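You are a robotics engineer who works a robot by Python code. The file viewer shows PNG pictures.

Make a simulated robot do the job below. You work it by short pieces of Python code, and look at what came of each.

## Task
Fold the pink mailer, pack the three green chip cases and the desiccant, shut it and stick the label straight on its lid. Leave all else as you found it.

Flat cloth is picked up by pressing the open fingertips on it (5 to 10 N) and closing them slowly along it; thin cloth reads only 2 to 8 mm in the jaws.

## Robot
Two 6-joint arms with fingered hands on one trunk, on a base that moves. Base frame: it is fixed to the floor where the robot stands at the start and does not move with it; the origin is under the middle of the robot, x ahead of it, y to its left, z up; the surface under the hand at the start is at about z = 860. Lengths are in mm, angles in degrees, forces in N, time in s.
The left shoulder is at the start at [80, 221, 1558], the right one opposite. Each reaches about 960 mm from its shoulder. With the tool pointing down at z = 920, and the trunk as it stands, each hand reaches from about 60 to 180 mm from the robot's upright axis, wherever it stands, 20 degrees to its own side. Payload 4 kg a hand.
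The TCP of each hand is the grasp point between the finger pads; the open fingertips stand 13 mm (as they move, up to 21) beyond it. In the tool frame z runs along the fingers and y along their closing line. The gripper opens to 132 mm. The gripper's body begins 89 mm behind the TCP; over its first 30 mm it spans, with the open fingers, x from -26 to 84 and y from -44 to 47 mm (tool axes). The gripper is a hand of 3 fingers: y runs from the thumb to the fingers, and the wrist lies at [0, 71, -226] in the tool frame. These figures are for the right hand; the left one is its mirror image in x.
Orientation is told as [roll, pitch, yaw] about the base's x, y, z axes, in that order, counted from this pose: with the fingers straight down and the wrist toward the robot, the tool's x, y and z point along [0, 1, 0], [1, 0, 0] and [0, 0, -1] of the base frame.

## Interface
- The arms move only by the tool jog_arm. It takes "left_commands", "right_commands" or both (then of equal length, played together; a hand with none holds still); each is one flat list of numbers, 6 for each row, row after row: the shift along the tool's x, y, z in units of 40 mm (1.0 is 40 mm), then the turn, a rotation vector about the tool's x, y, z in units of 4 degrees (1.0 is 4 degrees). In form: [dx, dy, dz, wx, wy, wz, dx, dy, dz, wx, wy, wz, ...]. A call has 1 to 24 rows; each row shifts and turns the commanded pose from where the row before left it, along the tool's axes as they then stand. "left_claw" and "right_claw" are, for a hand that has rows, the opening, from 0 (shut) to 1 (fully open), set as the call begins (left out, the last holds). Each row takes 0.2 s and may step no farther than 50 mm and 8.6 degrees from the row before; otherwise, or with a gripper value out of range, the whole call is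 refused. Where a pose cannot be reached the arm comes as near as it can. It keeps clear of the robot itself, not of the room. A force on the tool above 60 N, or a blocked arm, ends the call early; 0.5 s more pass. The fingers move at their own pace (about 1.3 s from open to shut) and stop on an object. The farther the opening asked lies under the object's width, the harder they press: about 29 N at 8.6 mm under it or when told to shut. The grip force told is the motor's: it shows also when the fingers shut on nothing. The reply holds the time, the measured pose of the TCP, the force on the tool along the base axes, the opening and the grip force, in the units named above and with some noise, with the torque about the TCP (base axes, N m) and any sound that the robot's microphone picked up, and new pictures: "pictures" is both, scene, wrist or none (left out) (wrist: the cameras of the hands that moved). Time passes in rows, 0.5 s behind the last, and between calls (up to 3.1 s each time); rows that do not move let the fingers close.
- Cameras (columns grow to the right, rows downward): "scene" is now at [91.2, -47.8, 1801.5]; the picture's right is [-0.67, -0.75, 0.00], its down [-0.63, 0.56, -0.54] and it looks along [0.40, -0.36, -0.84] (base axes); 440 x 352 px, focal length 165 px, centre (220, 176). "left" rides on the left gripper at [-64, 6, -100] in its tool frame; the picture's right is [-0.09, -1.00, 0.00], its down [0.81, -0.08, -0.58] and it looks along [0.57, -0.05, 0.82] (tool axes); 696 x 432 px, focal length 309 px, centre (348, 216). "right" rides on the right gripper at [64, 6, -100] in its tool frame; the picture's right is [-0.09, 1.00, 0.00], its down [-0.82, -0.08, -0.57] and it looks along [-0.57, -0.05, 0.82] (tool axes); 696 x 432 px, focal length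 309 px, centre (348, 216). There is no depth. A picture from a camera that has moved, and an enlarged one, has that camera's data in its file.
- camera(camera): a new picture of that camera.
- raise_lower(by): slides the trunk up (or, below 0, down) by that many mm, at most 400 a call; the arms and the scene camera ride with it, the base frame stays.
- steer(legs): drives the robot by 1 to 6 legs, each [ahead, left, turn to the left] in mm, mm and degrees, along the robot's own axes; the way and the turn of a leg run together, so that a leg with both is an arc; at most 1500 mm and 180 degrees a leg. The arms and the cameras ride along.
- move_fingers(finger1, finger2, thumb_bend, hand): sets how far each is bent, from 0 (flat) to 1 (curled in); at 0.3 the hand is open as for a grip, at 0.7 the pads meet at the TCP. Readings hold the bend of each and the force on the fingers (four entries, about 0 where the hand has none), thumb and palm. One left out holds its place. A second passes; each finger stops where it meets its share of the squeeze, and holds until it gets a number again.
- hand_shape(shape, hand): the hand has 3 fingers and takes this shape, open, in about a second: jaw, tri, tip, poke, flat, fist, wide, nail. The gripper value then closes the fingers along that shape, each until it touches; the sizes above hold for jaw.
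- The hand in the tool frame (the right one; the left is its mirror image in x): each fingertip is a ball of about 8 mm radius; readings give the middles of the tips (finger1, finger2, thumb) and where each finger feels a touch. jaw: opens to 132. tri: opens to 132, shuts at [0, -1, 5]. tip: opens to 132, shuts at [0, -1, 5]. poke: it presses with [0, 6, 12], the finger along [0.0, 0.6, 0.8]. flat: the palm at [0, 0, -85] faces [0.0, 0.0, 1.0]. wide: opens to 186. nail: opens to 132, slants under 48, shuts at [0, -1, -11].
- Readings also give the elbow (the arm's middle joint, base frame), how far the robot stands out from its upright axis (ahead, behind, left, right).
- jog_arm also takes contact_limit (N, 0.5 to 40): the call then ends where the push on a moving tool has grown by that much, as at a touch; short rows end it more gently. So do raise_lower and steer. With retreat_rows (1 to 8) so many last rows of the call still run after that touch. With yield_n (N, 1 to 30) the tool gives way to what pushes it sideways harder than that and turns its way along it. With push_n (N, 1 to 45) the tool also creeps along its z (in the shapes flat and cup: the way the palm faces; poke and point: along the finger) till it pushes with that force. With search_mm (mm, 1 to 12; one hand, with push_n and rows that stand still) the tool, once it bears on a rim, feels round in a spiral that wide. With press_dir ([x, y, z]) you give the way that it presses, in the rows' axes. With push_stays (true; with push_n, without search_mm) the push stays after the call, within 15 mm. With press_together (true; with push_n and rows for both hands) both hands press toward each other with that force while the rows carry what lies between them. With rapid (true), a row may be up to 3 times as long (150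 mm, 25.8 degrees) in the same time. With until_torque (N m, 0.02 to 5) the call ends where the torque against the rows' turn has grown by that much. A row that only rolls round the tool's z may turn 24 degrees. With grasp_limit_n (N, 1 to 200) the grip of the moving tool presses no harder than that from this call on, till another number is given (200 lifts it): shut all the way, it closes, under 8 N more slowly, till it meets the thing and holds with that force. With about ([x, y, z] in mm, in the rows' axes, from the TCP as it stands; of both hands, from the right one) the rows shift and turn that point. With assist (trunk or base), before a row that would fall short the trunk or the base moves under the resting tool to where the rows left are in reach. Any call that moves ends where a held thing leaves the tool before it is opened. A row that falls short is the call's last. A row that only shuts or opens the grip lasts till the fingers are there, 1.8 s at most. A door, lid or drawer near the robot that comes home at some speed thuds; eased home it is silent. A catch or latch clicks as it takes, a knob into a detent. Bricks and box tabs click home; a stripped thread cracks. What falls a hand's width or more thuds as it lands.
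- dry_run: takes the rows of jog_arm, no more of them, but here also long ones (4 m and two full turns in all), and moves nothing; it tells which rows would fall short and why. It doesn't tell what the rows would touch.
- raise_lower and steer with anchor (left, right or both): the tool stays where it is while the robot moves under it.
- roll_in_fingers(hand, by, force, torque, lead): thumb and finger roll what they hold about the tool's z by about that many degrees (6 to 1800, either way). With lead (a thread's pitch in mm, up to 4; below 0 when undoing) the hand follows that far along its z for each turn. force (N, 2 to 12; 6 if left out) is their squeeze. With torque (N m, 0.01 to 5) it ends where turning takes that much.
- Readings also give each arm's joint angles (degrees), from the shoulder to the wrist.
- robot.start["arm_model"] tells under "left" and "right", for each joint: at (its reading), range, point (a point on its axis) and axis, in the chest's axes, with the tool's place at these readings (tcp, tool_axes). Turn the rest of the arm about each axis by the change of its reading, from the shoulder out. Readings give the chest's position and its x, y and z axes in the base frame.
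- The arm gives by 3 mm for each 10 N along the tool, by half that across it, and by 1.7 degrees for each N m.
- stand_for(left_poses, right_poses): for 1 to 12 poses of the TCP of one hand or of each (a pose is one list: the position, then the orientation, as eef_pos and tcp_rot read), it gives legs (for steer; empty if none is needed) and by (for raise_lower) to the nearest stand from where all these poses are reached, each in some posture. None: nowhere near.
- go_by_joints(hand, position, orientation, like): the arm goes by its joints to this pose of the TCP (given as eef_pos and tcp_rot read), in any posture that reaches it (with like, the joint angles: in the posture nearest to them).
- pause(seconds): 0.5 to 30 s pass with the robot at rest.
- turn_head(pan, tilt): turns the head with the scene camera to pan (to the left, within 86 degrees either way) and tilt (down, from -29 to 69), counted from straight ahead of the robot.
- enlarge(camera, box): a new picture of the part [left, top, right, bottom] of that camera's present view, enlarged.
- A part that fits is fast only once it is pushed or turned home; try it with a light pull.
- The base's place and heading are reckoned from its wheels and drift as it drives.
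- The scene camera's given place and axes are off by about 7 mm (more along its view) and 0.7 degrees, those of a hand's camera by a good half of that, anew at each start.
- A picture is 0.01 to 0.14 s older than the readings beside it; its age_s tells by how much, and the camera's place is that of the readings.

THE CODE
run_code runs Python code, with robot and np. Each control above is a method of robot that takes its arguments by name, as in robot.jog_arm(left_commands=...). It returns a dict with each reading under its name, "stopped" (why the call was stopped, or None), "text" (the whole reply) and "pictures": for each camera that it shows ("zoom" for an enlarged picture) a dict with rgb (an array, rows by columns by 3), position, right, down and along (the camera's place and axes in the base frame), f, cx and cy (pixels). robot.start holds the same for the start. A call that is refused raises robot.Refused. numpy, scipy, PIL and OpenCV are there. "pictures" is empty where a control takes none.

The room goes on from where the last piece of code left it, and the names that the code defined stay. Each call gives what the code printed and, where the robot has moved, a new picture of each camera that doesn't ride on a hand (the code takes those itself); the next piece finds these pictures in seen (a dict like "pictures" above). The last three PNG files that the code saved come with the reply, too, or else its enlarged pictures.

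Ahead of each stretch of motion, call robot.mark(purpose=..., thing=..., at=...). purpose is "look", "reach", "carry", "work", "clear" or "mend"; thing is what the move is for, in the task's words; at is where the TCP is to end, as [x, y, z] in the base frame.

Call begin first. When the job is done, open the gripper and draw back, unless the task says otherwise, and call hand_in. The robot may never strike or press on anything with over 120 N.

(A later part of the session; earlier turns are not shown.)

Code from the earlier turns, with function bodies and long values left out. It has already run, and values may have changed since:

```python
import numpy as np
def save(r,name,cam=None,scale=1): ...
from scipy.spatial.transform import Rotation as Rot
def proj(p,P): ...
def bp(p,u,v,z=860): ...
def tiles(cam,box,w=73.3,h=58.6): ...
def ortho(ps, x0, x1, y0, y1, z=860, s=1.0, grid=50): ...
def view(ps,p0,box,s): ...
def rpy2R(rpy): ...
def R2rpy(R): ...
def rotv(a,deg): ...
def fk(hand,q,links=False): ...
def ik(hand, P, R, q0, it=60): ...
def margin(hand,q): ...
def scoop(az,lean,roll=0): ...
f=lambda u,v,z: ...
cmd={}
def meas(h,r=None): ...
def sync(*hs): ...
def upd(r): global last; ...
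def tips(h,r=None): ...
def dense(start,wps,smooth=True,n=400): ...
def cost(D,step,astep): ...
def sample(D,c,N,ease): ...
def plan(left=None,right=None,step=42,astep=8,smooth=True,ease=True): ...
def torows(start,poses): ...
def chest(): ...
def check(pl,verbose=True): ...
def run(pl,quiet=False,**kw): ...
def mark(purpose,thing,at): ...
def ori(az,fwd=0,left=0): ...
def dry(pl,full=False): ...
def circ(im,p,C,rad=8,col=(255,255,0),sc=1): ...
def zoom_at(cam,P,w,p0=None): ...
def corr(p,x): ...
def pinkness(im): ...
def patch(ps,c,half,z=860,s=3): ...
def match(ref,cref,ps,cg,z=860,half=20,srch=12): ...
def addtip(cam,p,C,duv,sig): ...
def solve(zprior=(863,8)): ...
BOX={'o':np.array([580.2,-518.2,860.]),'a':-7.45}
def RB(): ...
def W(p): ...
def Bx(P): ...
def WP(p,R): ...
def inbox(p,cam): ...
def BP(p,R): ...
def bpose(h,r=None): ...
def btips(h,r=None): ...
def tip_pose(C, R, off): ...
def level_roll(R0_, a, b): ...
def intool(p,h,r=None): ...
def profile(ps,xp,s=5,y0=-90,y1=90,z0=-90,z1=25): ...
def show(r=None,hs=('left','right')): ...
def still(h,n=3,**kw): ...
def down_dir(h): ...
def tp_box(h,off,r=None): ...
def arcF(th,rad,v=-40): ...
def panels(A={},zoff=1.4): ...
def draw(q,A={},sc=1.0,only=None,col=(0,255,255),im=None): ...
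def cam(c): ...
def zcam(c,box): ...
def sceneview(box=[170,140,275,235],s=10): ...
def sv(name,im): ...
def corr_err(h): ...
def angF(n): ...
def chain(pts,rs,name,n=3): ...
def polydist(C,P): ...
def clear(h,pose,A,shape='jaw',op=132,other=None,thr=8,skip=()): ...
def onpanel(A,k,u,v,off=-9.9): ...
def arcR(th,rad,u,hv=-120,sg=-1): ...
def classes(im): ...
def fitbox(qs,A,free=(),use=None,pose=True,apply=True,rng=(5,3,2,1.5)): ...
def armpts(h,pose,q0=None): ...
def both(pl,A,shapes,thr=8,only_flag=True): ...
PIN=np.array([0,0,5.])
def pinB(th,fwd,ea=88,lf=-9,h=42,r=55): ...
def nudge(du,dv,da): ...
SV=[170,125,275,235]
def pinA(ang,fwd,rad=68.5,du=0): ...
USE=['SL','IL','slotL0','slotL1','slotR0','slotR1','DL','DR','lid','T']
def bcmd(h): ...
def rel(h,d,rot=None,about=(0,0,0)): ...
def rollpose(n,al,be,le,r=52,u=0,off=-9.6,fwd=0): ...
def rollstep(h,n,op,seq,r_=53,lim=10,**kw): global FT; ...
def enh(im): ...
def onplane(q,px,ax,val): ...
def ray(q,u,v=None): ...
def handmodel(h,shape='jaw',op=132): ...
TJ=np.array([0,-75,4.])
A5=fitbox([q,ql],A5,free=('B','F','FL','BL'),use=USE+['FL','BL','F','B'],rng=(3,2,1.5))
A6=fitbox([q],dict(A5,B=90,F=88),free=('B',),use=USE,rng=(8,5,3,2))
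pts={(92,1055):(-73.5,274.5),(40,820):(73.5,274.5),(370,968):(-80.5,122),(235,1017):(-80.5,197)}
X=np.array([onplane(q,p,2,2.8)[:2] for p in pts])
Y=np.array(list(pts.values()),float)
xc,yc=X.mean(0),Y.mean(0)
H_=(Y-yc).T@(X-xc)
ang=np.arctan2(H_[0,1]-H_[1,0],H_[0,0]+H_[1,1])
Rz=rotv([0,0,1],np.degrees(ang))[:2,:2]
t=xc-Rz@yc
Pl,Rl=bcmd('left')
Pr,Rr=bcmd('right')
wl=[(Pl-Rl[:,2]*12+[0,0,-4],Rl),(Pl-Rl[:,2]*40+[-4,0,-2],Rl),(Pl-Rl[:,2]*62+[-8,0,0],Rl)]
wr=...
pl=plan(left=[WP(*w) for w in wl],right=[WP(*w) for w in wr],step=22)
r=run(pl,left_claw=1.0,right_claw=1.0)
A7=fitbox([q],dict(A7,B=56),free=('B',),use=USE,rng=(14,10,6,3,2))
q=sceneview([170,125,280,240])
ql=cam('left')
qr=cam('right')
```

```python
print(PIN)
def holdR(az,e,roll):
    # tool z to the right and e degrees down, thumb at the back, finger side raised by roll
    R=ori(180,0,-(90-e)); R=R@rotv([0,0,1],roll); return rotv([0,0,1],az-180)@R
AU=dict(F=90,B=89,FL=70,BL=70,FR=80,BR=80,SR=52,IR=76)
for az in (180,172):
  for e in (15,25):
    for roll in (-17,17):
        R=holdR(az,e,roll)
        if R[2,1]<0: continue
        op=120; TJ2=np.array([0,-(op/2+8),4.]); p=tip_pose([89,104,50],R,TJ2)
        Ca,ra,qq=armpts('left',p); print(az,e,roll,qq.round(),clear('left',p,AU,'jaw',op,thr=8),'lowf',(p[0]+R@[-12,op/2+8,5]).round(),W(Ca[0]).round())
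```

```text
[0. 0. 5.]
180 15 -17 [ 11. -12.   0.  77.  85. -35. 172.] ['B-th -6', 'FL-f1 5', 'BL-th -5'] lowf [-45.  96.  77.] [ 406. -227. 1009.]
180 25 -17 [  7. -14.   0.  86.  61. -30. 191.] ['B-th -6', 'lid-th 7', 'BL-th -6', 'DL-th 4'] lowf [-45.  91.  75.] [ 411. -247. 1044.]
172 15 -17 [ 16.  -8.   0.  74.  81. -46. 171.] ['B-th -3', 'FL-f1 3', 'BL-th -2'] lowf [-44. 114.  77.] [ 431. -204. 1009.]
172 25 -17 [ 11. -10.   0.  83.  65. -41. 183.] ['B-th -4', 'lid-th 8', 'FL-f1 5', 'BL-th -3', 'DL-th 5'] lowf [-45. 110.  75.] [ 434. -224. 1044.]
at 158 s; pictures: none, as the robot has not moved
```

```python
B0=dict(BOX)
for a_,o_ in ((-4,(560,-515,860)),(3,(550,-515,860))):
  BOX['a']=a_; BOX['o']=np.array(o_,float)
  for az in (180,174):
    for e in (8,15,22):
        R=holdR(az,e,-17)
        op=120; TJ2=np.array([0,-(op/2+8),4.]); p=tip_pose([89,106,50],R,TJ2)
        Ca,ra,qq=armpts('left',p); nm,C,rad=handmodel('left','jaw',op); C=p[0]+C@p[1].T
        print(a_,az,e,qq.round(),clear('left',p,AU,'jaw',op,thr=8),'lowf',(p[0]+R@[-12,op/2+8,5]).round(),W(Ca[0]).round(),'lowest',(C[:,2]-rad).min().round())
BOX.update(B0)
```

```text
-4 180 8 [ 16.  15.   0.  41.  90. -58. 158.] ['B-th -4', 'FL-f1 1', 'BL-th -4', 'PL-cam 5', 'IL-cam 1'] lowf [-45. 101.  78.] [ 539. -185.  982.] lowest 4.0
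-4 180 15 [ 14.  10.   0.  53.  81. -54. 165.] ['B-th -4', 'FL-f1 5', 'BL-th -4'] lowf [-45.  98.  77.] [ 538. -195. 1009.] lowest 18.0
-4 180 22 [ 12.   7.   0.  62.  71. -51. 172.] ['B-th -5', 'BL-th -4', 'DL-th 7'] lowf [-45.  94.  76.] [ 537. -209. 1034.] lowest 32.0
-4 174 8 [ 17.  22.   0.  28.  89. -64. 152.] ['B-th -3', 'FL-f1 1', 'BL-th -3', 'IL-cam 1'] lowf [-44. 115.  78.] [ 564. -174.  982.] lowest 4.0
-4 174 15 [ 16.  15.   0.  46.  80. -60. 162.] ['B-th -3', 'FL-f1 3', 'BL-th -3'] lowf [-45. 112.  77.] [ 562. -184. 1009.] lowest 18.0
-4 174 22 [ 14.  11.   0.  56.  71. -57. 168.] ['B-th -3', 'FL-f1 5', 'BL-th -3'] lowf [-45. 109.  76.] [ 560. -197. 1034.] lowest 32.0
3 180 8 [ 16.   5.   0.  55.  91. -53. 162.] ['B-th -4', 'FL-f1 1', 'BL-th -4', 'PL-cam 5', 'IL-cam 1'] lowf [-45. 101.  78.] [ 489. -190.  982.] lowest 4.0
3 180 15 [ 15.   1.   0.  64.  81. -49. 170.] ['B-th -4', 'FL-f1 5', 'BL-th -4'] lowf [-45.  98.  77.] [ 490. -200. 1009.] lowest 18.0
3 180 22 [ 12.  -1.   0.  71.  70. -45. 177.] ['B-th -5', 'BL-th -4', 'DL-th 7'] lowf [-45.  94.  76.] [ 490. -214. 1034.] lowest 32.0
3 174 8 [ 18.   9.   0.  49.  88. -59. 160.] ['B-th -3', 'FL-f1 1', 'BL-th -3', 'IL-cam 1'] lowf [-44. 115.  78.] [ 512. -176.  982.] lowest 4.0
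3 174 15 [ 16.   6.   0.  59.  79. -55. 167.] ['B-th -3', 'FL-f1 3', 'BL-th -3'] lowf [-45. 112.  77.] [ 512. -186. 1009.] lowest 18.0
3 174 22 [ 14.   3.   0.  67.  70. -52. 173.] ['B-th -3', 'FL-f1 5', 'BL-th -3'] lowf [-45. 109.  76.] [ 511. -200. 1034.] lowest 32.0
at 158 s; pictures: none, as the robot has not moved
```

```python
Rp=level_roll(ori(90,8),[0,74,4.6],[0,-75,4]); Rp=ori(90,0)
pin=(np.array([0,-18,17.5]),Rp)
wr=[(np.array([0,-95,150.]),ori(90,4)),(np.array([0,-28,128.]),ori(90,4)),(np.array([0,-18,70.]),Rp),pin]
pl=plan(right=[WP(*w) for w in wr],step=34); check(pl); both(pl,dict(A7,F=80,B=50),{'left':('wide',185),'right':('jaw',132)},thr=7)
Pt=np.array([566.,-516,860]); Rt=rotv([0,0,1],-5)
end=(Pt+Rt@pin[0],Rt@pin[1])
c0=cmd['right']; cmd['right']=pl['right'][-1]; pl2=plan(right=[end],step=12,astep=4.5); cmd['right']=c0
check({'right':list(pl['right'])+list(pl2['right'])})
```

```text
right 9 margins [16, 16, 14, 13, 14, 16, 20, 24, 26] end q [-34.09  16.46   0.    61.75 -38.85 -88.9  -72.93]
Traceback (most recent call last):
  File "code42", line 10, in both
    ps={h:((Bx(pl[h][i][0]),RB().T@pl[h][i][1]) if h in pl else bpose(h)) for h in ('left','right')}
                                                                ~~~~~^^^
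  File "code20", line 4, in bpose
    P,R=meas(h,r); return Bx(P),RB().T@R
        ~~~~^^^^^
  File "code9", line 8, in meas
    r=r or last; return np.array(r[h+'_eef_pos'],float),rpy2R(r[h+'_tcp_rot'])
                                                        ~~~~~^^^^^^^^^^^^^^^^^
  File "code7", line 7, in rpy2R
    def rpy2R(rpy): return Rot.from_euler('xyz',rpy,degrees=True).as_matrix()@B0
                           ~~~~~~~~~~~~~~~~~~~~~~~~~~~~~~~~~~~~~~~~~~~~~~~~~~^~~
ValueError: matmul: Input operand 1 does not have enough dimensions (has 0, gufunc core with signature (n?,k),(k,m?)->(n?,m?) requires 1)
at 158 s; pictures: none, as the robot has not moved
```

```python
B0=np.array([[0,1,0],[1,0,0],[0,0,-1.]]).T
import types,dis
G=globals(); used=set()
def gl(co):
    for ins in dis.get_instructions(co):
        if ins.opname=='LOAD_GLOBAL': used.add(ins.argval)
    for c in co.co_consts:
        if isinstance(c,types.CodeType): gl(c)
for k,v in list(G.items()):
    if isinstance(v,types.FunctionType) and v.__globals__ is G: gl(v.__code__)
print({k:type(G[k]).__name__ for k in sorted(used) if k in G and not isinstance(G[k],(types.FunctionType,types.ModuleType))})
print(sorted(k for k in used if k in G and isinstance(G[k],types.FunctionType)))
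print(np.degrees(Rot.from_matrix(meas('right')[1].T@cmd['right'][1]).magnitude()))
both(pl,dict(A7,F=80,B=50),{'left':('wide',185),'right':('jaw',132)},thr=7)
Pt=np.array([566.,-516,860]); Rt=rotv([0,0,1],-5)
endp=(Pt+Rt@pin[0],Rt@pin[1])
c0=cmd['right']; cmd['right']=pl['right'][-1]; pl2=plan(right=[endp],step=12,astep=4.5); cmd['right']=c0
check({'right':list(pl['right'])+list(pl2['right'])})
```

```text
{'AM': 'dict', 'B0': 'ndarray', 'BOX': 'dict', 'CAL': 'dict', 'CI': 'dict', 'FT': 'ndarray', 'FX': 'ndarray', 'HW': 'float', 'OBS': 'list', 'PIN': 'ndarray', 'PchipInterpolator': 'type', 'Rot': 'type', 'Slerp': 'type', 'TOBS': 'list', 'cmd': 'dict', 'last': 'dict', 'robot': 'Robot', 'used': 'set'}
['Bx', 'RB', 'W', 'WP', '_hm0', 'armpts', 'bcmd', 'bpose', 'btips', 'chain', 'chest', 'classes', 'clear', 'corr', 'cost', 'dense', 'fk', 'gl', 'handmodel', 'ik', 'inbox', 'least_squares', 'margin', 'mark', 'meas', 'onpanel', 'ori', 'ortho', 'panels', 'patch', 'pinkness', 'plan', 'polydist', 'proj', 'ray', 'rollpose', 'rotv', 'rpy2R', 'run', 'sample', 'scoop', 'show', 'sync', 'tiles', 'tip_pose', 'tips', 'torows', 'upd', 'view']
0.2564847520018668
3 {'right': ['IR-thtip 6']} L-R f2tip f1tip 144
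8 {'right': ['base-thtip 2']} L-R f2tip f1 131
right 15 margins [16, 16, 14, 13, 14, 16, 20, 24, 26, 25, 23, 22, 21, 21, 21] end q [-31.99  28.03   0.    43.78 -33.85 -93.91 -55.48]
at 158 s; pictures: none, as the robot has not moved
```

```python
wr=[(np.array([0,-95,154.]),ori(90,4)),(np.array([0,-28,140.]),ori(90,4)),(np.array([0,-16,80.]),Rp),(np.array([0,-16,17.5]),Rp)]
pl=plan(right=[WP(*w) for w in wr],step=34)
mark('mend','pink mailer',endp[0])
r=run(pl)
if not r['stopped']:
    r=still('right',3,push_n=14,push_stays=True); show(r)
    P,R=meas('right'); cmd['right']=(np.r_[cmd['right'][0][:2],P[2]],cmd['right'][1])
    pl2=plan(right=[(np.r_[endp[0][:2],P[2]],endp[1])],step=12,astep=4.5)
    r=run(pl2,push_n=14,push_stays=True)
    BOX['o']=Pt.copy(); BOX['a']=-5.
q=sceneview([170,125,280,240]); sv('s.png',draw(q,dict(A7,B=48,F=80)))
```

```text
t 160.3 ["right joints allow a turn about the tool's z of: [260.0, -90.0]"]
right box [  0.38 -18.55  16.2 ] err [ 0.38 -2.55 -1.3 ] aerr 0.3 F [-0.25 -0.56 -0.4 ] w 131.7 ff [0.0, 0.0, 0.0, 0.1, 0.0, 0.0] touch None
   tips [[-11.1, 56.0, 10.3], [12.1, 55.6, 11.1], [-0.3, -94.2, 11.8]]
t 161.2 ["right joints allow a turn about the tool's z of: [260.0, -90.0]"]
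left box [ 77.7 151.4  76.5] err [-2.41  1.21 -0.47] aerr 0.3 F [ 0.33  0.13 -0.21] w 185.5 ff [0.0, 0.0, 0.0, 0.1, 0.3, 0.0] touch [None, None, [8.3, -69.0, -49.0]]
   tips [[-14.1, 197.9, 73.0], [-19.3, 185.9, 92.6], [182.2, 133.2, 85.6]]
right box [  1.45 -18.    13.2 ] err [ 1.45 -2.   -4.3 ] aerr 0.5 F [-1.7  -0.26  8.62] w 131.7 ff [3.8, 5.3, 0.0, 0.0, 6.9, 0.0] touch [[12.5, 74.6, 10.5], [-10.8, 76.2, 11.0], [-0.7, -75.5, 11.0]]
   tips [[-9.7, 57.1, 8.3], [13.2, 56.2, 8.5], [1.1, -93.7, 8.2]]
t 163.0 ["right joints allow a turn about the tool's z of: [40.0, -100.0]"]
right box [ 30.58 -22.43  13.7 ] err [-1.3  -1.28  0.5 ] aerr 1.1 F [-8.21  1.43 13.5 ] w 130.6 ff [4.9, 6.9, 0.1, 0.0, 4.9, 0.0] touch [[10.7, 74.9, 10.6], [-14.8, 80.6, 11.5], [-0.4, -75.8, 10.9]]
   tips [[43.0, 51.9, 9.4], [66.4, 46.3, 9.5], [6.4, -94.2, 10.1]]
at 163 s; pictures: scene, s.png
```

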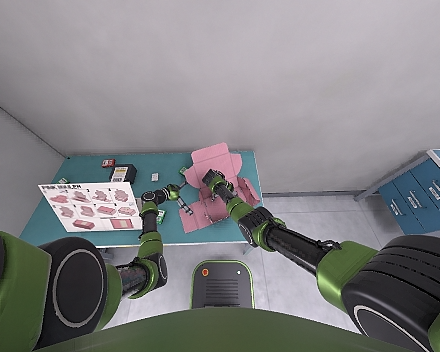

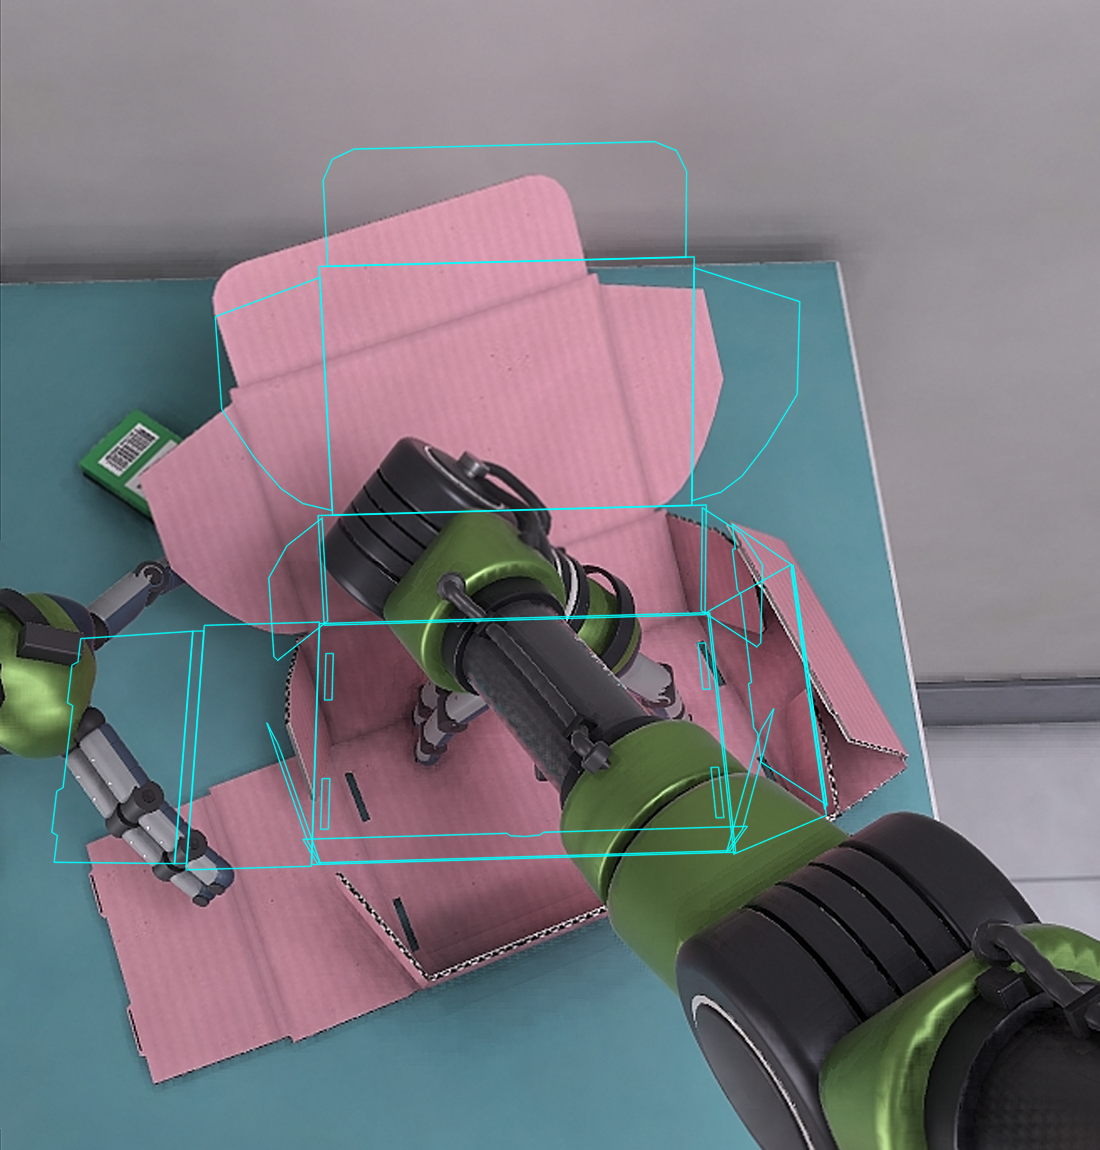

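```python
BOX['o']=np.array([532,-537,860.]); BOX['a']=14.7
q=sceneview([170,125,280,240]); A7=fitbox([q],dict(A7,B=50,F=80),free=('B',),use=USE,rng=(12,8,5,3,2))
q=sceneview([170,125,280,240]); ql=cam('left'); A7=fitbox([q,ql],A7,free=('B',),use=USE,rng=(3,2,1.5)); q=sceneview([170,125,280,240]); ql=cam('left')
sv('s.png',draw(q,A7)); sv('l.png',draw(ql,A7,2,only=['F','B','FL','BL','SL','slotL0','slotL1','DL'])); print(BOX); show()
def holdR0(az,e,roll):
    R=ori(0,0,-(90-e))@rotv([0,0,1],roll); return rotv([0,0,1],az)@R
for az in (0,-8):
  for e in (15,25,32):
    for roll in (-14,14):
        R=holdR0(az,e,roll)
        if R[2,1]>0: continue
        op=120; p=tip_pose([89,106,46],R,[0,op/2+8,5.])
        Ca,ra,qq=armpts('left',p,[11,26,0,32,42,-110,-40]); print(az,e,roll,qq.round(),clear('left',p,AU,'jaw',op,thr=8),'thumb',(p[0]+R@[0,-op/2-8,4]).round(),W(Ca[0]).round())
```

```text
fit n [171] rms 0.64 pose [-4.53 -0.61  0.88] {'B': 49.8}
fit n [170, 26] rms 0.61 pose [ 0.2  -0.01  0.03] {'B': 50.0}
{'o': array([ 527.97, -538.7 ,  860.  ]), 'a': np.float64(15.608775680414642)}
t 163.0 ["right joints allow a turn about the tool's z of: [40.0, -100.0]"]
left box [ 85.52 166.64  76.4 ] err [-1.86  1.3  -0.57] aerr 0.2 F [0.47 0.18 0.2 ] w 185.4 ff [0.1, 0.0, 0.1, 0.0, 0.6, 0.0] touch [None, None, [8.8, -76.1, -44.3]]
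   tips [[-5.5, 214.6, 73.1], [-10.8, 202.7, 92.7], [186.7, 146.0, 84.7]]
right box [35.08 -6.48 13.7 ] err [-1.32 -1.26  0.5 ] aerr 1.1 F [-8.18  1.56 13.5 ] w 130.6 ff [4.9, 6.9, 0.1, 0.0, 4.9, 0.0] touch [[10.7, 74.9, 10.6], [-14.8, 80.6, 11.5], [-0.4, -75.8, 10.9]]
   tips [[48.6, 67.6, 9.4], [72.0, 61.7, 9.5], [9.7, -77.9, 10.1]]
0 15 -14 [  14.   16.    0.   35.   68. -111.  -23.] ['B-f2 -5', 'lid-f1 6', 'FL-th 5', 'BL-f2 -5', 'DL-f1 5'] thumb [-43.  98.  78.] [ 528. -197.  965.]
0 25 -14 [  12.    9.    0.   53.   66. -110.   -8.] ['B-f2 -5', 'lid-f1 3', 'BL-f2 -4', 'DL-f1 -1'] thumb [-43.  93.  76.] [ 532. -210. 1003.]
0 32 -14 [  10.    7.    0.   61.   63. -109.    1.] ['B-f2 -5', 'lid-f1 1', 'BL-f2 -5', 'DL-f1 -7'] thumb [-43.  89.  74.] [ 535. -223. 1028.]
-8 15 -14 [  15.   26.    0.   18.   58. -114.  -33.] ['B-f2 -3', 'lid-f1 7', 'FL-th 2', 'BL-f2 -2', 'DL-f1 7'] thumb [-43. 117.  78.] [ 558. -191.  965.]
-8 25 -14 [  13.   15.    0.   44.   60. -115.  -14.] ['B-f2 -3', 'lid-f1 4', 'FL-th 5', 'BL-f2 -3', 'DL-f1 1'] thumb [-43. 111.  76.] [ 560. -204. 1003.]
-8 32 -14 [  11.   12.    0.   54.   58. -115.   -5.] ['B-f2 -3', 'lid-f1 2', 'FL-th 7', 'BL-f2 -3', 'DL-f1 -5'] thumb [-44. 108.  74.] [ 562. -218. 1028.]
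at 163 s; pictures: s.png, l.png
```

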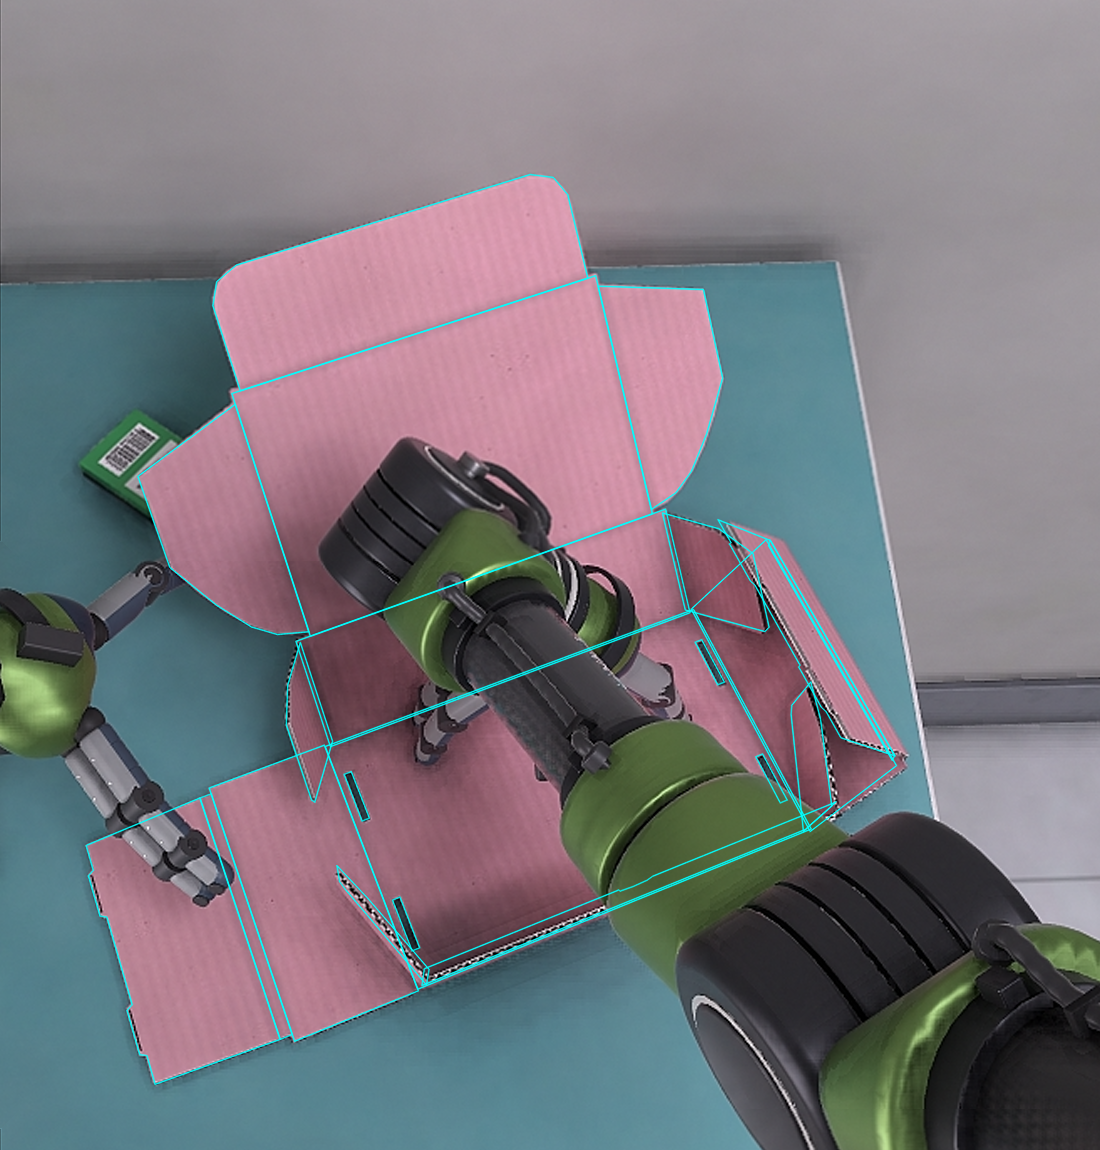

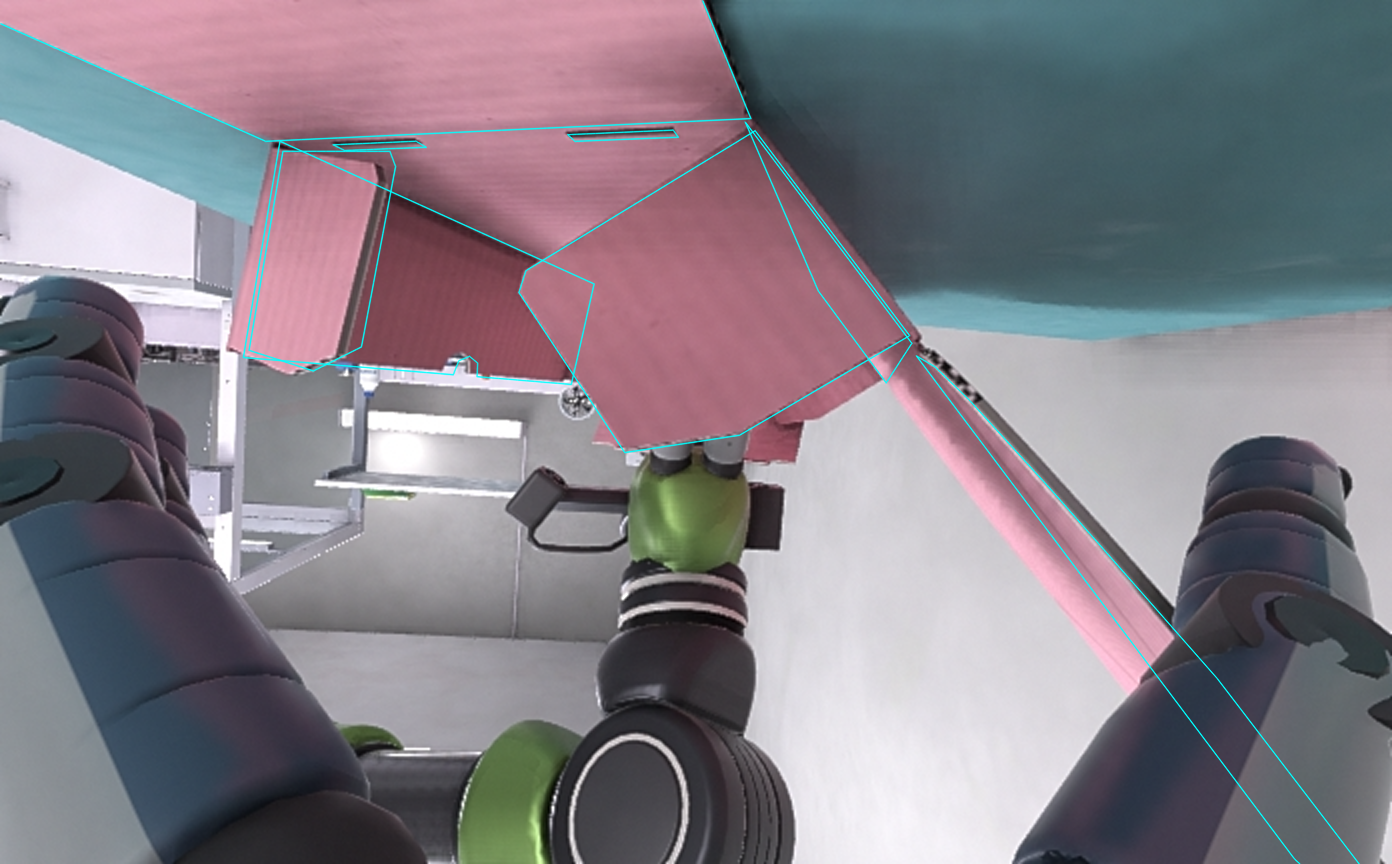

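```python
A7.update(F=77,SR=49,IR=75,B=50)
Pr,Rr=bcmd('right'); f2=np.array([-12,74,4.6])
print(Pr+Rr@f2)
piv=np.array([79.5,-124,0.]); hz=(Pr+Rr@f2)[2]+9
def arcp(a): 
    p=piv+rotv([0,0,1],-a)@(np.array([77,100,0.])-piv); p[2]=hz; return p
wr=[(Pr+[0,4,7],Rr),tip_pose([72,80,hz],Rr,f2),tip_pose([75,98,hz],Rr,f2)]+[tip_pose(arcp(a),Rr,f2) for a in (5,10,15,20)]
wrW=[WP(*w) for w in wr]
old=dict(BOX); newo=W(piv+rotv([0,0,1],-20)@(-piv)); newa=BOX['a']-20; print(newo,newa)
Pl,Rl=cmd['left']
BOX['o']=newo; BOX['a']=newa
Rh=holdR(177,15,-20); op=126; TJ2=np.array([0,-(op/2+8),4.])
preh=tip_pose([128,185,62],Rh,TJ2); prehW=WP(*preh)
pinW=WP(np.array([-5,-16,Pr[2]+9]),RB().T@cmd['right'][1])
print(clear('left',preh,A7,'wide',185,thr=12),clear('left',preh,A7,'jaw',126,thr=12))
wlW=[(Pl+np.array([-3,25,-4]),Rl),prehW]
pl=plan(left=wlW,right=wrW,step=14); check(pl)
for i in range(len(pl['left'])):
    fp=pl['right'][i][0]+pl['right'][i][1]@f2; BOX.update(old); b=Bx(fp)-piv
    an=max(0,np.degrees(np.arctan2(b[0],b[1])-np.arctan2(-2.5,224))); BOX['o']=W(piv+rotv([0,0,1],-an)@(-piv)); BOX['a']=old['a']-an
    ps={h:(Bx(pl[h][i][0]),RB().T@pl[h][i][1]) for h in pl}
    print(i,round(an,1),clear('left',ps['left'],A7,'wide',185,thr=6),clear('right',ps['right'],A7,'jaw',131,other=(ps['left'],'wide',185),thr=6,skip=('base',)))
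BOX.update(old)
```

```text
[73.68 59.82  8.6 ]
[ 568.13 -507.02  860.  ] -4.391224319585358
[] []
left 11 margins [18, 19, 18, 14, 12, 11, 10, 10, 10, 11, 12] end q [ 23.79  28.13   0.    28.8   77.12 -63.28 159.33]
right 11 margins [20, 19, 19, 19, 22, 19, -99, -99, -99, -99, -99] end q [-33.18  38.23   0.    31.61 -31.49 -92.75 -53.68]
0 0 ['DL-th 1'] ['B-f2tip 4']
1 0 [] []
2 0 [] []
3 0 [] ['B-f2tip 4']
4 3.1 [] ['B-f2tip 4']
5 6.4 [] ['B-f2tip 4']
6 9.6 [] ['B-f2tip 4']
7 12.8 [] ['B-f2tip 3']
8 16.1 [] ['B-f2tip 3']
9 18.7 [] ['B-f2tip 3']
10 20.0 [] ['B-f2tip 3']
at 163 s; pictures: none, as the robot has not moved
```

```python
Rt_=rotv([0,0,1],-20)@ori(90,20)
def arcp(a): 
    p=piv+rotv([0,0,1],-a)@(np.array([84,100,0.])-piv); p[2]=hz+4.5; return p
Rm=rotv([0,0,1],-20)@ori(90,10)
wr=[(Pr+[0,4,7],Rr),tip_pose([73,80,hz+2],Rm,f2),tip_pose([81,98,hz+4.5],Rt_,f2)]+[tip_pose(arcp(a),Rt_,f2) for a in (5,10,15,20)]
wrW=[WP(*w) for w in wr]
pl=plan(left=wlW,right=wrW,step=14); check(pl); dry(pl)
for i in range(len(pl['left'])):
    fp=pl['right'][i][0]+pl['right'][i][1]@f2; BOX.update(old); b=Bx(fp)-piv
    an=max(0,np.degrees(np.arctan2(b[0],b[1])-np.arctan2(4.5,224))); BOX['o']=W(piv+rotv([0,0,1],-an)@(-piv)); BOX['a']=old['a']-an
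    ps={h:(Bx(pl[h][i][0]),RB().T@pl[h][i][1]) for h in pl}
    print(i,round(an,1),clear('left',ps['left'],A7,'wide',185,thr=6),clear('right',ps['right'],A7,'jaw',131,other=(ps['left'],'wide',185),thr=6))
BOX.update(old)
```

```text
left 11 margins [18, 19, 18, 14, 12, 11, 10, 10, 10, 11, 12] end q [ 23.79  28.13   0.    28.8   77.12 -63.28 159.33]
right 11 margins [20, 20, 22, 24, 25, 26, 28, 30, 31, 24, 20] end q [-36.97  39.07   0.    22.15 -43.87 -77.55 -31.92]
every row is in reach
0 0 ['DL-th 1'] ['base-thtip 4', 'B-f2tip 4']
1 0 [] ['base-f1tip 5']
2 0 [] ['base-f1tip 4']
3 0 [] ['base-f1tip 4', 'B-f2tip 3']
4 2.7 [] ['base-f1tip 4', 'B-f2tip 1']
5 6.0 [] ['base-f1tip 4', 'B-f2tip 1']
6 9.3 [] ['base-f1tip 4', 'B-f2tip 1']
7 12.7 [] ['base-f1tip 4', 'B-f2tip 1']
8 16.0 [] ['base-f1tip 4', 'B-f2tip 1']
9 18.7 [] ['base-f1tip 4', 'B-f2tip 1']
10 20.0 [] ['base-f1tip 4', 'B-f2tip 1']
at 163 s; pictures: scene
```

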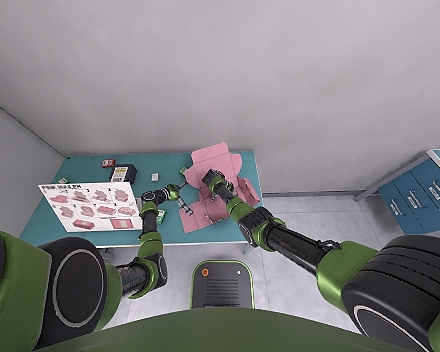

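```python
mark('mend','pink mailer',wrW[-1][0])
r=run(pl)
if not r['stopped']:
    BOX['o']=newo; BOX['a']=newa
    r=run(plan(right=[WP(np.array([-5,-20,21.]),ori(90,0))],step=26))
    r=upd(robot.hand_shape(shape='jaw',hand='left'))
q=sceneview(SV); A7=fitbox([q],A7,free=('B',),use=USE,rng=(12,8,5,3,2))
q=sceneview(SV); ql=cam('left'); sv('s.png',draw(q,A7)); sv('l.png',draw(ql,A7,2,only=['F','B','FL','BL','SL','slotL0','slotL1','DL'])); print(BOX); show()
```

```text
t 165.8 ["left joints allow a turn about the tool's z of: [10.0, 0.0]", "right joints allow a turn about the tool's z of: [10.0, -110.0]"]
left box [167.84 174.37  84.9 ] err [-0.56  0.76 -1.59] aerr 0.2 F [-0.8   0.12 -0.5 ] w 183.8 ff [0.1, 0.0, 0.0, 0.0, 0.1, 0.1] touch None
   tips [[78.8, 218.8, 111.2], [82.6, 210.2, 132.8], [263.3, 157.4, 54.5]]
right box [124.77  18.72  18.8 ] err [ 1.81 -1.09 -3.52] aerr 0.5 F [-1.04  1.85  2.5 ] w 131.7 ff [3.2, 0.0, 0.0, 0.0, 0.0, 0.0] touch [[15.8, 80.9, 10.8], None, None]
   tips [[141.9, 93.1, 10.7], [161.9, 83.8, 18.5], [101.1, -52.6, 14.3]]
t 167.5 ["right joints allow a turn about the tool's z of: [240.0, -100.0]"]
right box [ -2.69 -21.45  17.8 ] err [ 2.31 -1.45 -3.2 ] aerr 0.7 F [3.24 0.85 3.4 ] w 131.9 ff [0.4, 1.6, 0.1, 0.1, 3.1, 0.0] touch [[14.5, 71.7, 13.1], [-13.1, 77.4, 11.1], [2.9, -77.2, 10.6]]
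   tips [[-14.9, 50.4, 11.3], [8.9, 53.0, 12.1], [-2.1, -96.7, 13.4]]
fit n [41] rms 1.42 pose [ 17.85 -11.08   3.5 ] {'B': 33.7}
{'o': array([ 585.08, -519.43,  860.  ]), 'a': np.float64(-0.8875806861575031)}
t 168.4 []
left box [ 54.71 195.2   85.1 ] err [-0.66  1.07 -1.39] aerr 0.1 F [ 0.2  0.2 -0.3] w 131.6 ff [0.0, 0.0, 0.1, 0.0, 0.1, 0.0] touch None
   tips [[-20.7, 196.0, 98.2], [-13.2, 188.5, 120.1], [125.4, 189.7, 58.8]]
right box [-21.44  -9.2   17.7 ] err [ 1.92 -1.7  -3.3 ] aerr 0.6 F [2.58 1.54 4.9 ] w 130.8 ff [0.2, 1.8, 0.0, 0.0, 3.1, 0.1] touch [None, [-12.7, 75.9, 11.9], [3.4, -79.5, 9.8]]
   tips [[-28.7, 65.3, 12.8], [-4.9, 63.5, 13.2], [-25.5, -84.3, 13.4]]
at 168 s; pictures: scene, s.png, l.png
```

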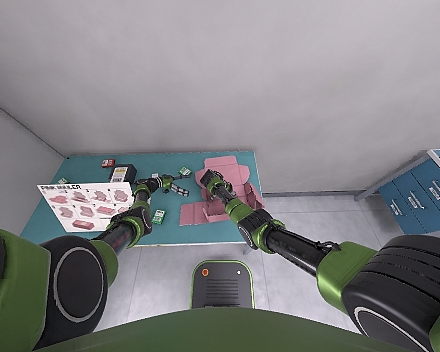

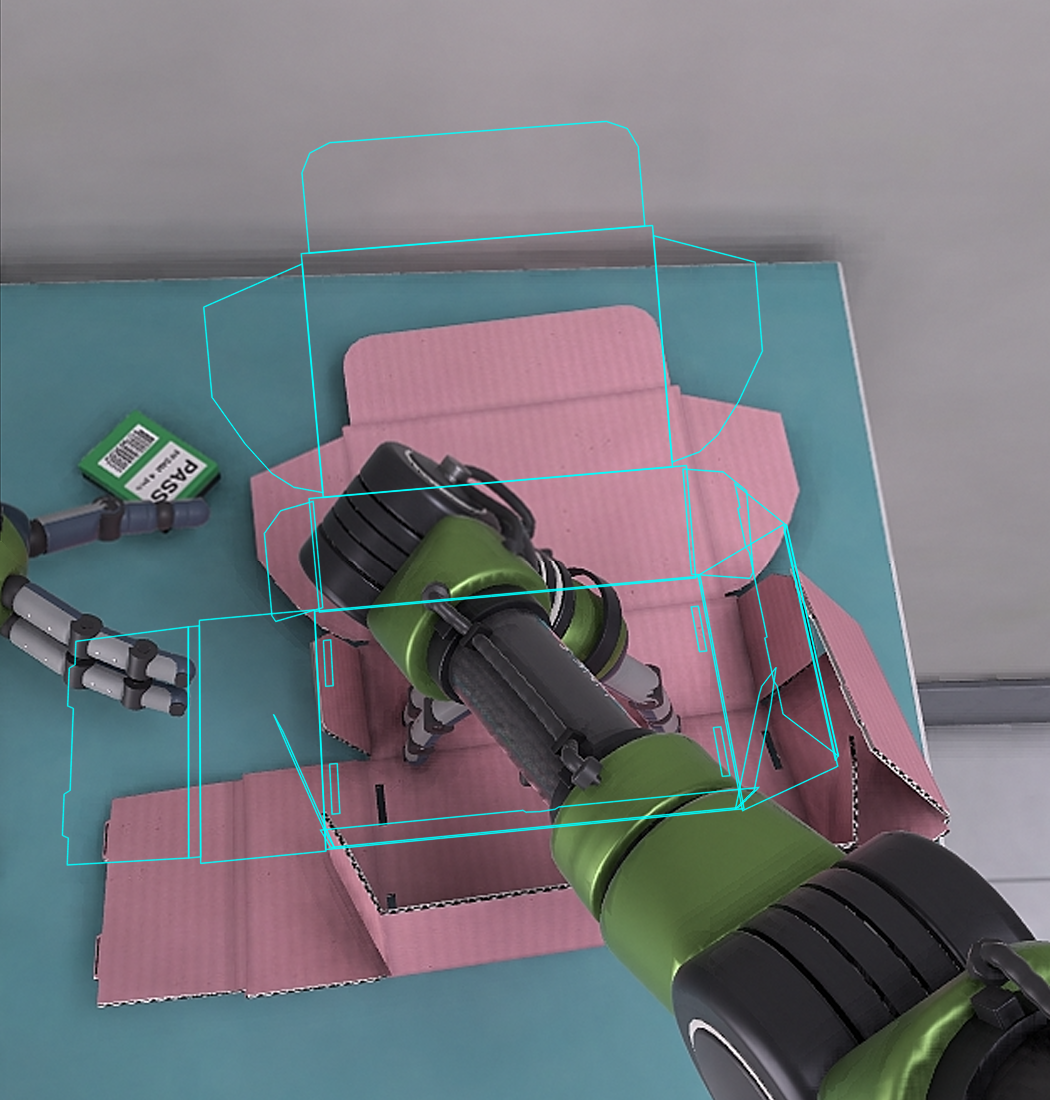

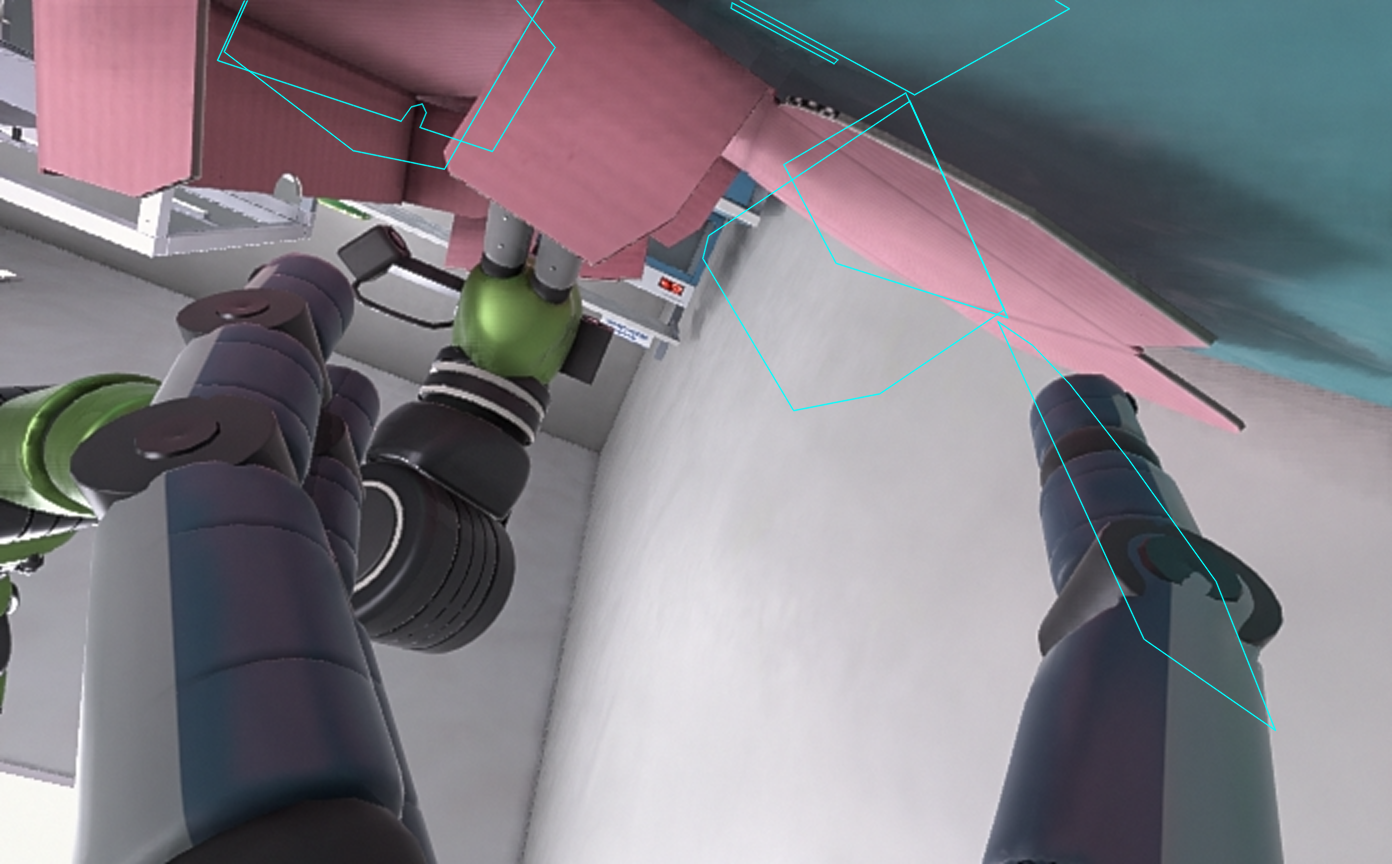

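```python
for nm,px,w in (('crease L',(370,752),2.8),('crease R',(752,712),2.8),('IL back',(112,799),2.8),('IL front',(97,1006),2.8),('F bottom L',(390,975),10)):
    print(nm,W(onplane(q,px,2,w)).round(1))
print(meas('right')[0],tips('right').round(1),tips('left').round(1))
```

```text
crease L [ 565.9 -424.5  862.8]
crease R [ 564.7 -659.1  862.8]
IL back [ 553.9 -269.5  862.8]
IL front [ 431.5 -262.1  862.8]
F bottom L [ 427.5 -425.9  870. ]
[ 563.5 -528.3  877.7] [[ 557.4 -453.7  872.8]
 [ 581.1 -455.8  873.2]
 [ 558.3 -603.3  873.4]] [[ 567.4 -323.1  958.2]
 [ 574.8 -330.7  980.1]
 [ 713.4 -331.7  918.8]]
at 168 s; pictures: none, as the robot has not moved
```

```python
BOX['o']=np.array([486,-542,860.]); BOX['a']=0.
Pr,Rr=bcmd('right')
wr=[(Pr+[-3,0,14],Rr),(Pr+[-25,-3,26],ori(88,4)),(np.array([-3,-16,36.]),ori(90,8))]
mark('mend','pink mailer',W(wr[-1][0]))
pl=plan(right=[WP(*w) for w in wr],step=16); check(pl)
r=run(pl); sync('right')
A7.update(B=48)
q=sceneview(SV); A7=fitbox([q],A7,free=('B',),use=USE,rng=(12,8,5,3,2))
q=sceneview(SV); ql=cam('left'); sv('s.png',draw(q,A7)); sv('l.png',draw(ql,A7,2,only=['F','B','FL','BL','SL','slotL0','slotL1','DL'])); print(BOX); show()
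```

```text
right 8 margins [18, 15, 14, 14, 14, 14, 15, 16] end q [-36.01   4.24   0.    80.6  -38.31 -98.67 -59.18]
t 170.5 ["right joints allow a turn about the tool's z of: [50.0, -100.0]"]
right box [ -2.4 -17.3  32.2] err [ 0.6 -1.3 -3.8] aerr 0.3 F [ 1.   0.8 -0.9] w 131.1 ff [0.1, 0.1, 0.1, 0.0, 0.1, 0.1] touch None
   tips [[-13.1, 56.7, 26.3], [10.5, 56.3, 29.7], [-2.4, -94.0, 27.9]]
fit n [217] rms 1.56 pose [-3.51 -5.69  2.48] {'B': 31.1}
{'o': array([ 482.49, -547.69,  860.  ]), 'a': np.float64(2.4780197124877916)}
t 170.5 ["right joints allow a turn about the tool's z of: [50.0, -100.0]"]
left box [169.77 215.15  85.3 ] err [-0.61  0.8  -1.19] aerr 0.1 F [-0.11 -0.2   1.2 ] w 131.4 ff [0.1, 0.0, 0.0, 0.0, 0.1, 0.0] touch None
   tips [[96.0, 219.8, 97.7], [102.8, 212.5, 119.6], [240.4, 205.5, 59.2]]
right box [  0.61 -11.65  32.2 ] err [0. 0. 0.] aerr 0.0 F [ 1.03  0.76 -0.9 ] w 131.1 ff [0.1, 0.1, 0.1, 0.0, 0.1, 0.1] touch None
   tips [[-6.9, 62.7, 26.3], [16.6, 61.3, 29.7], [-2.7, -88.3, 27.9]]
at 171 s; pictures: scene, s.png, l.png
```

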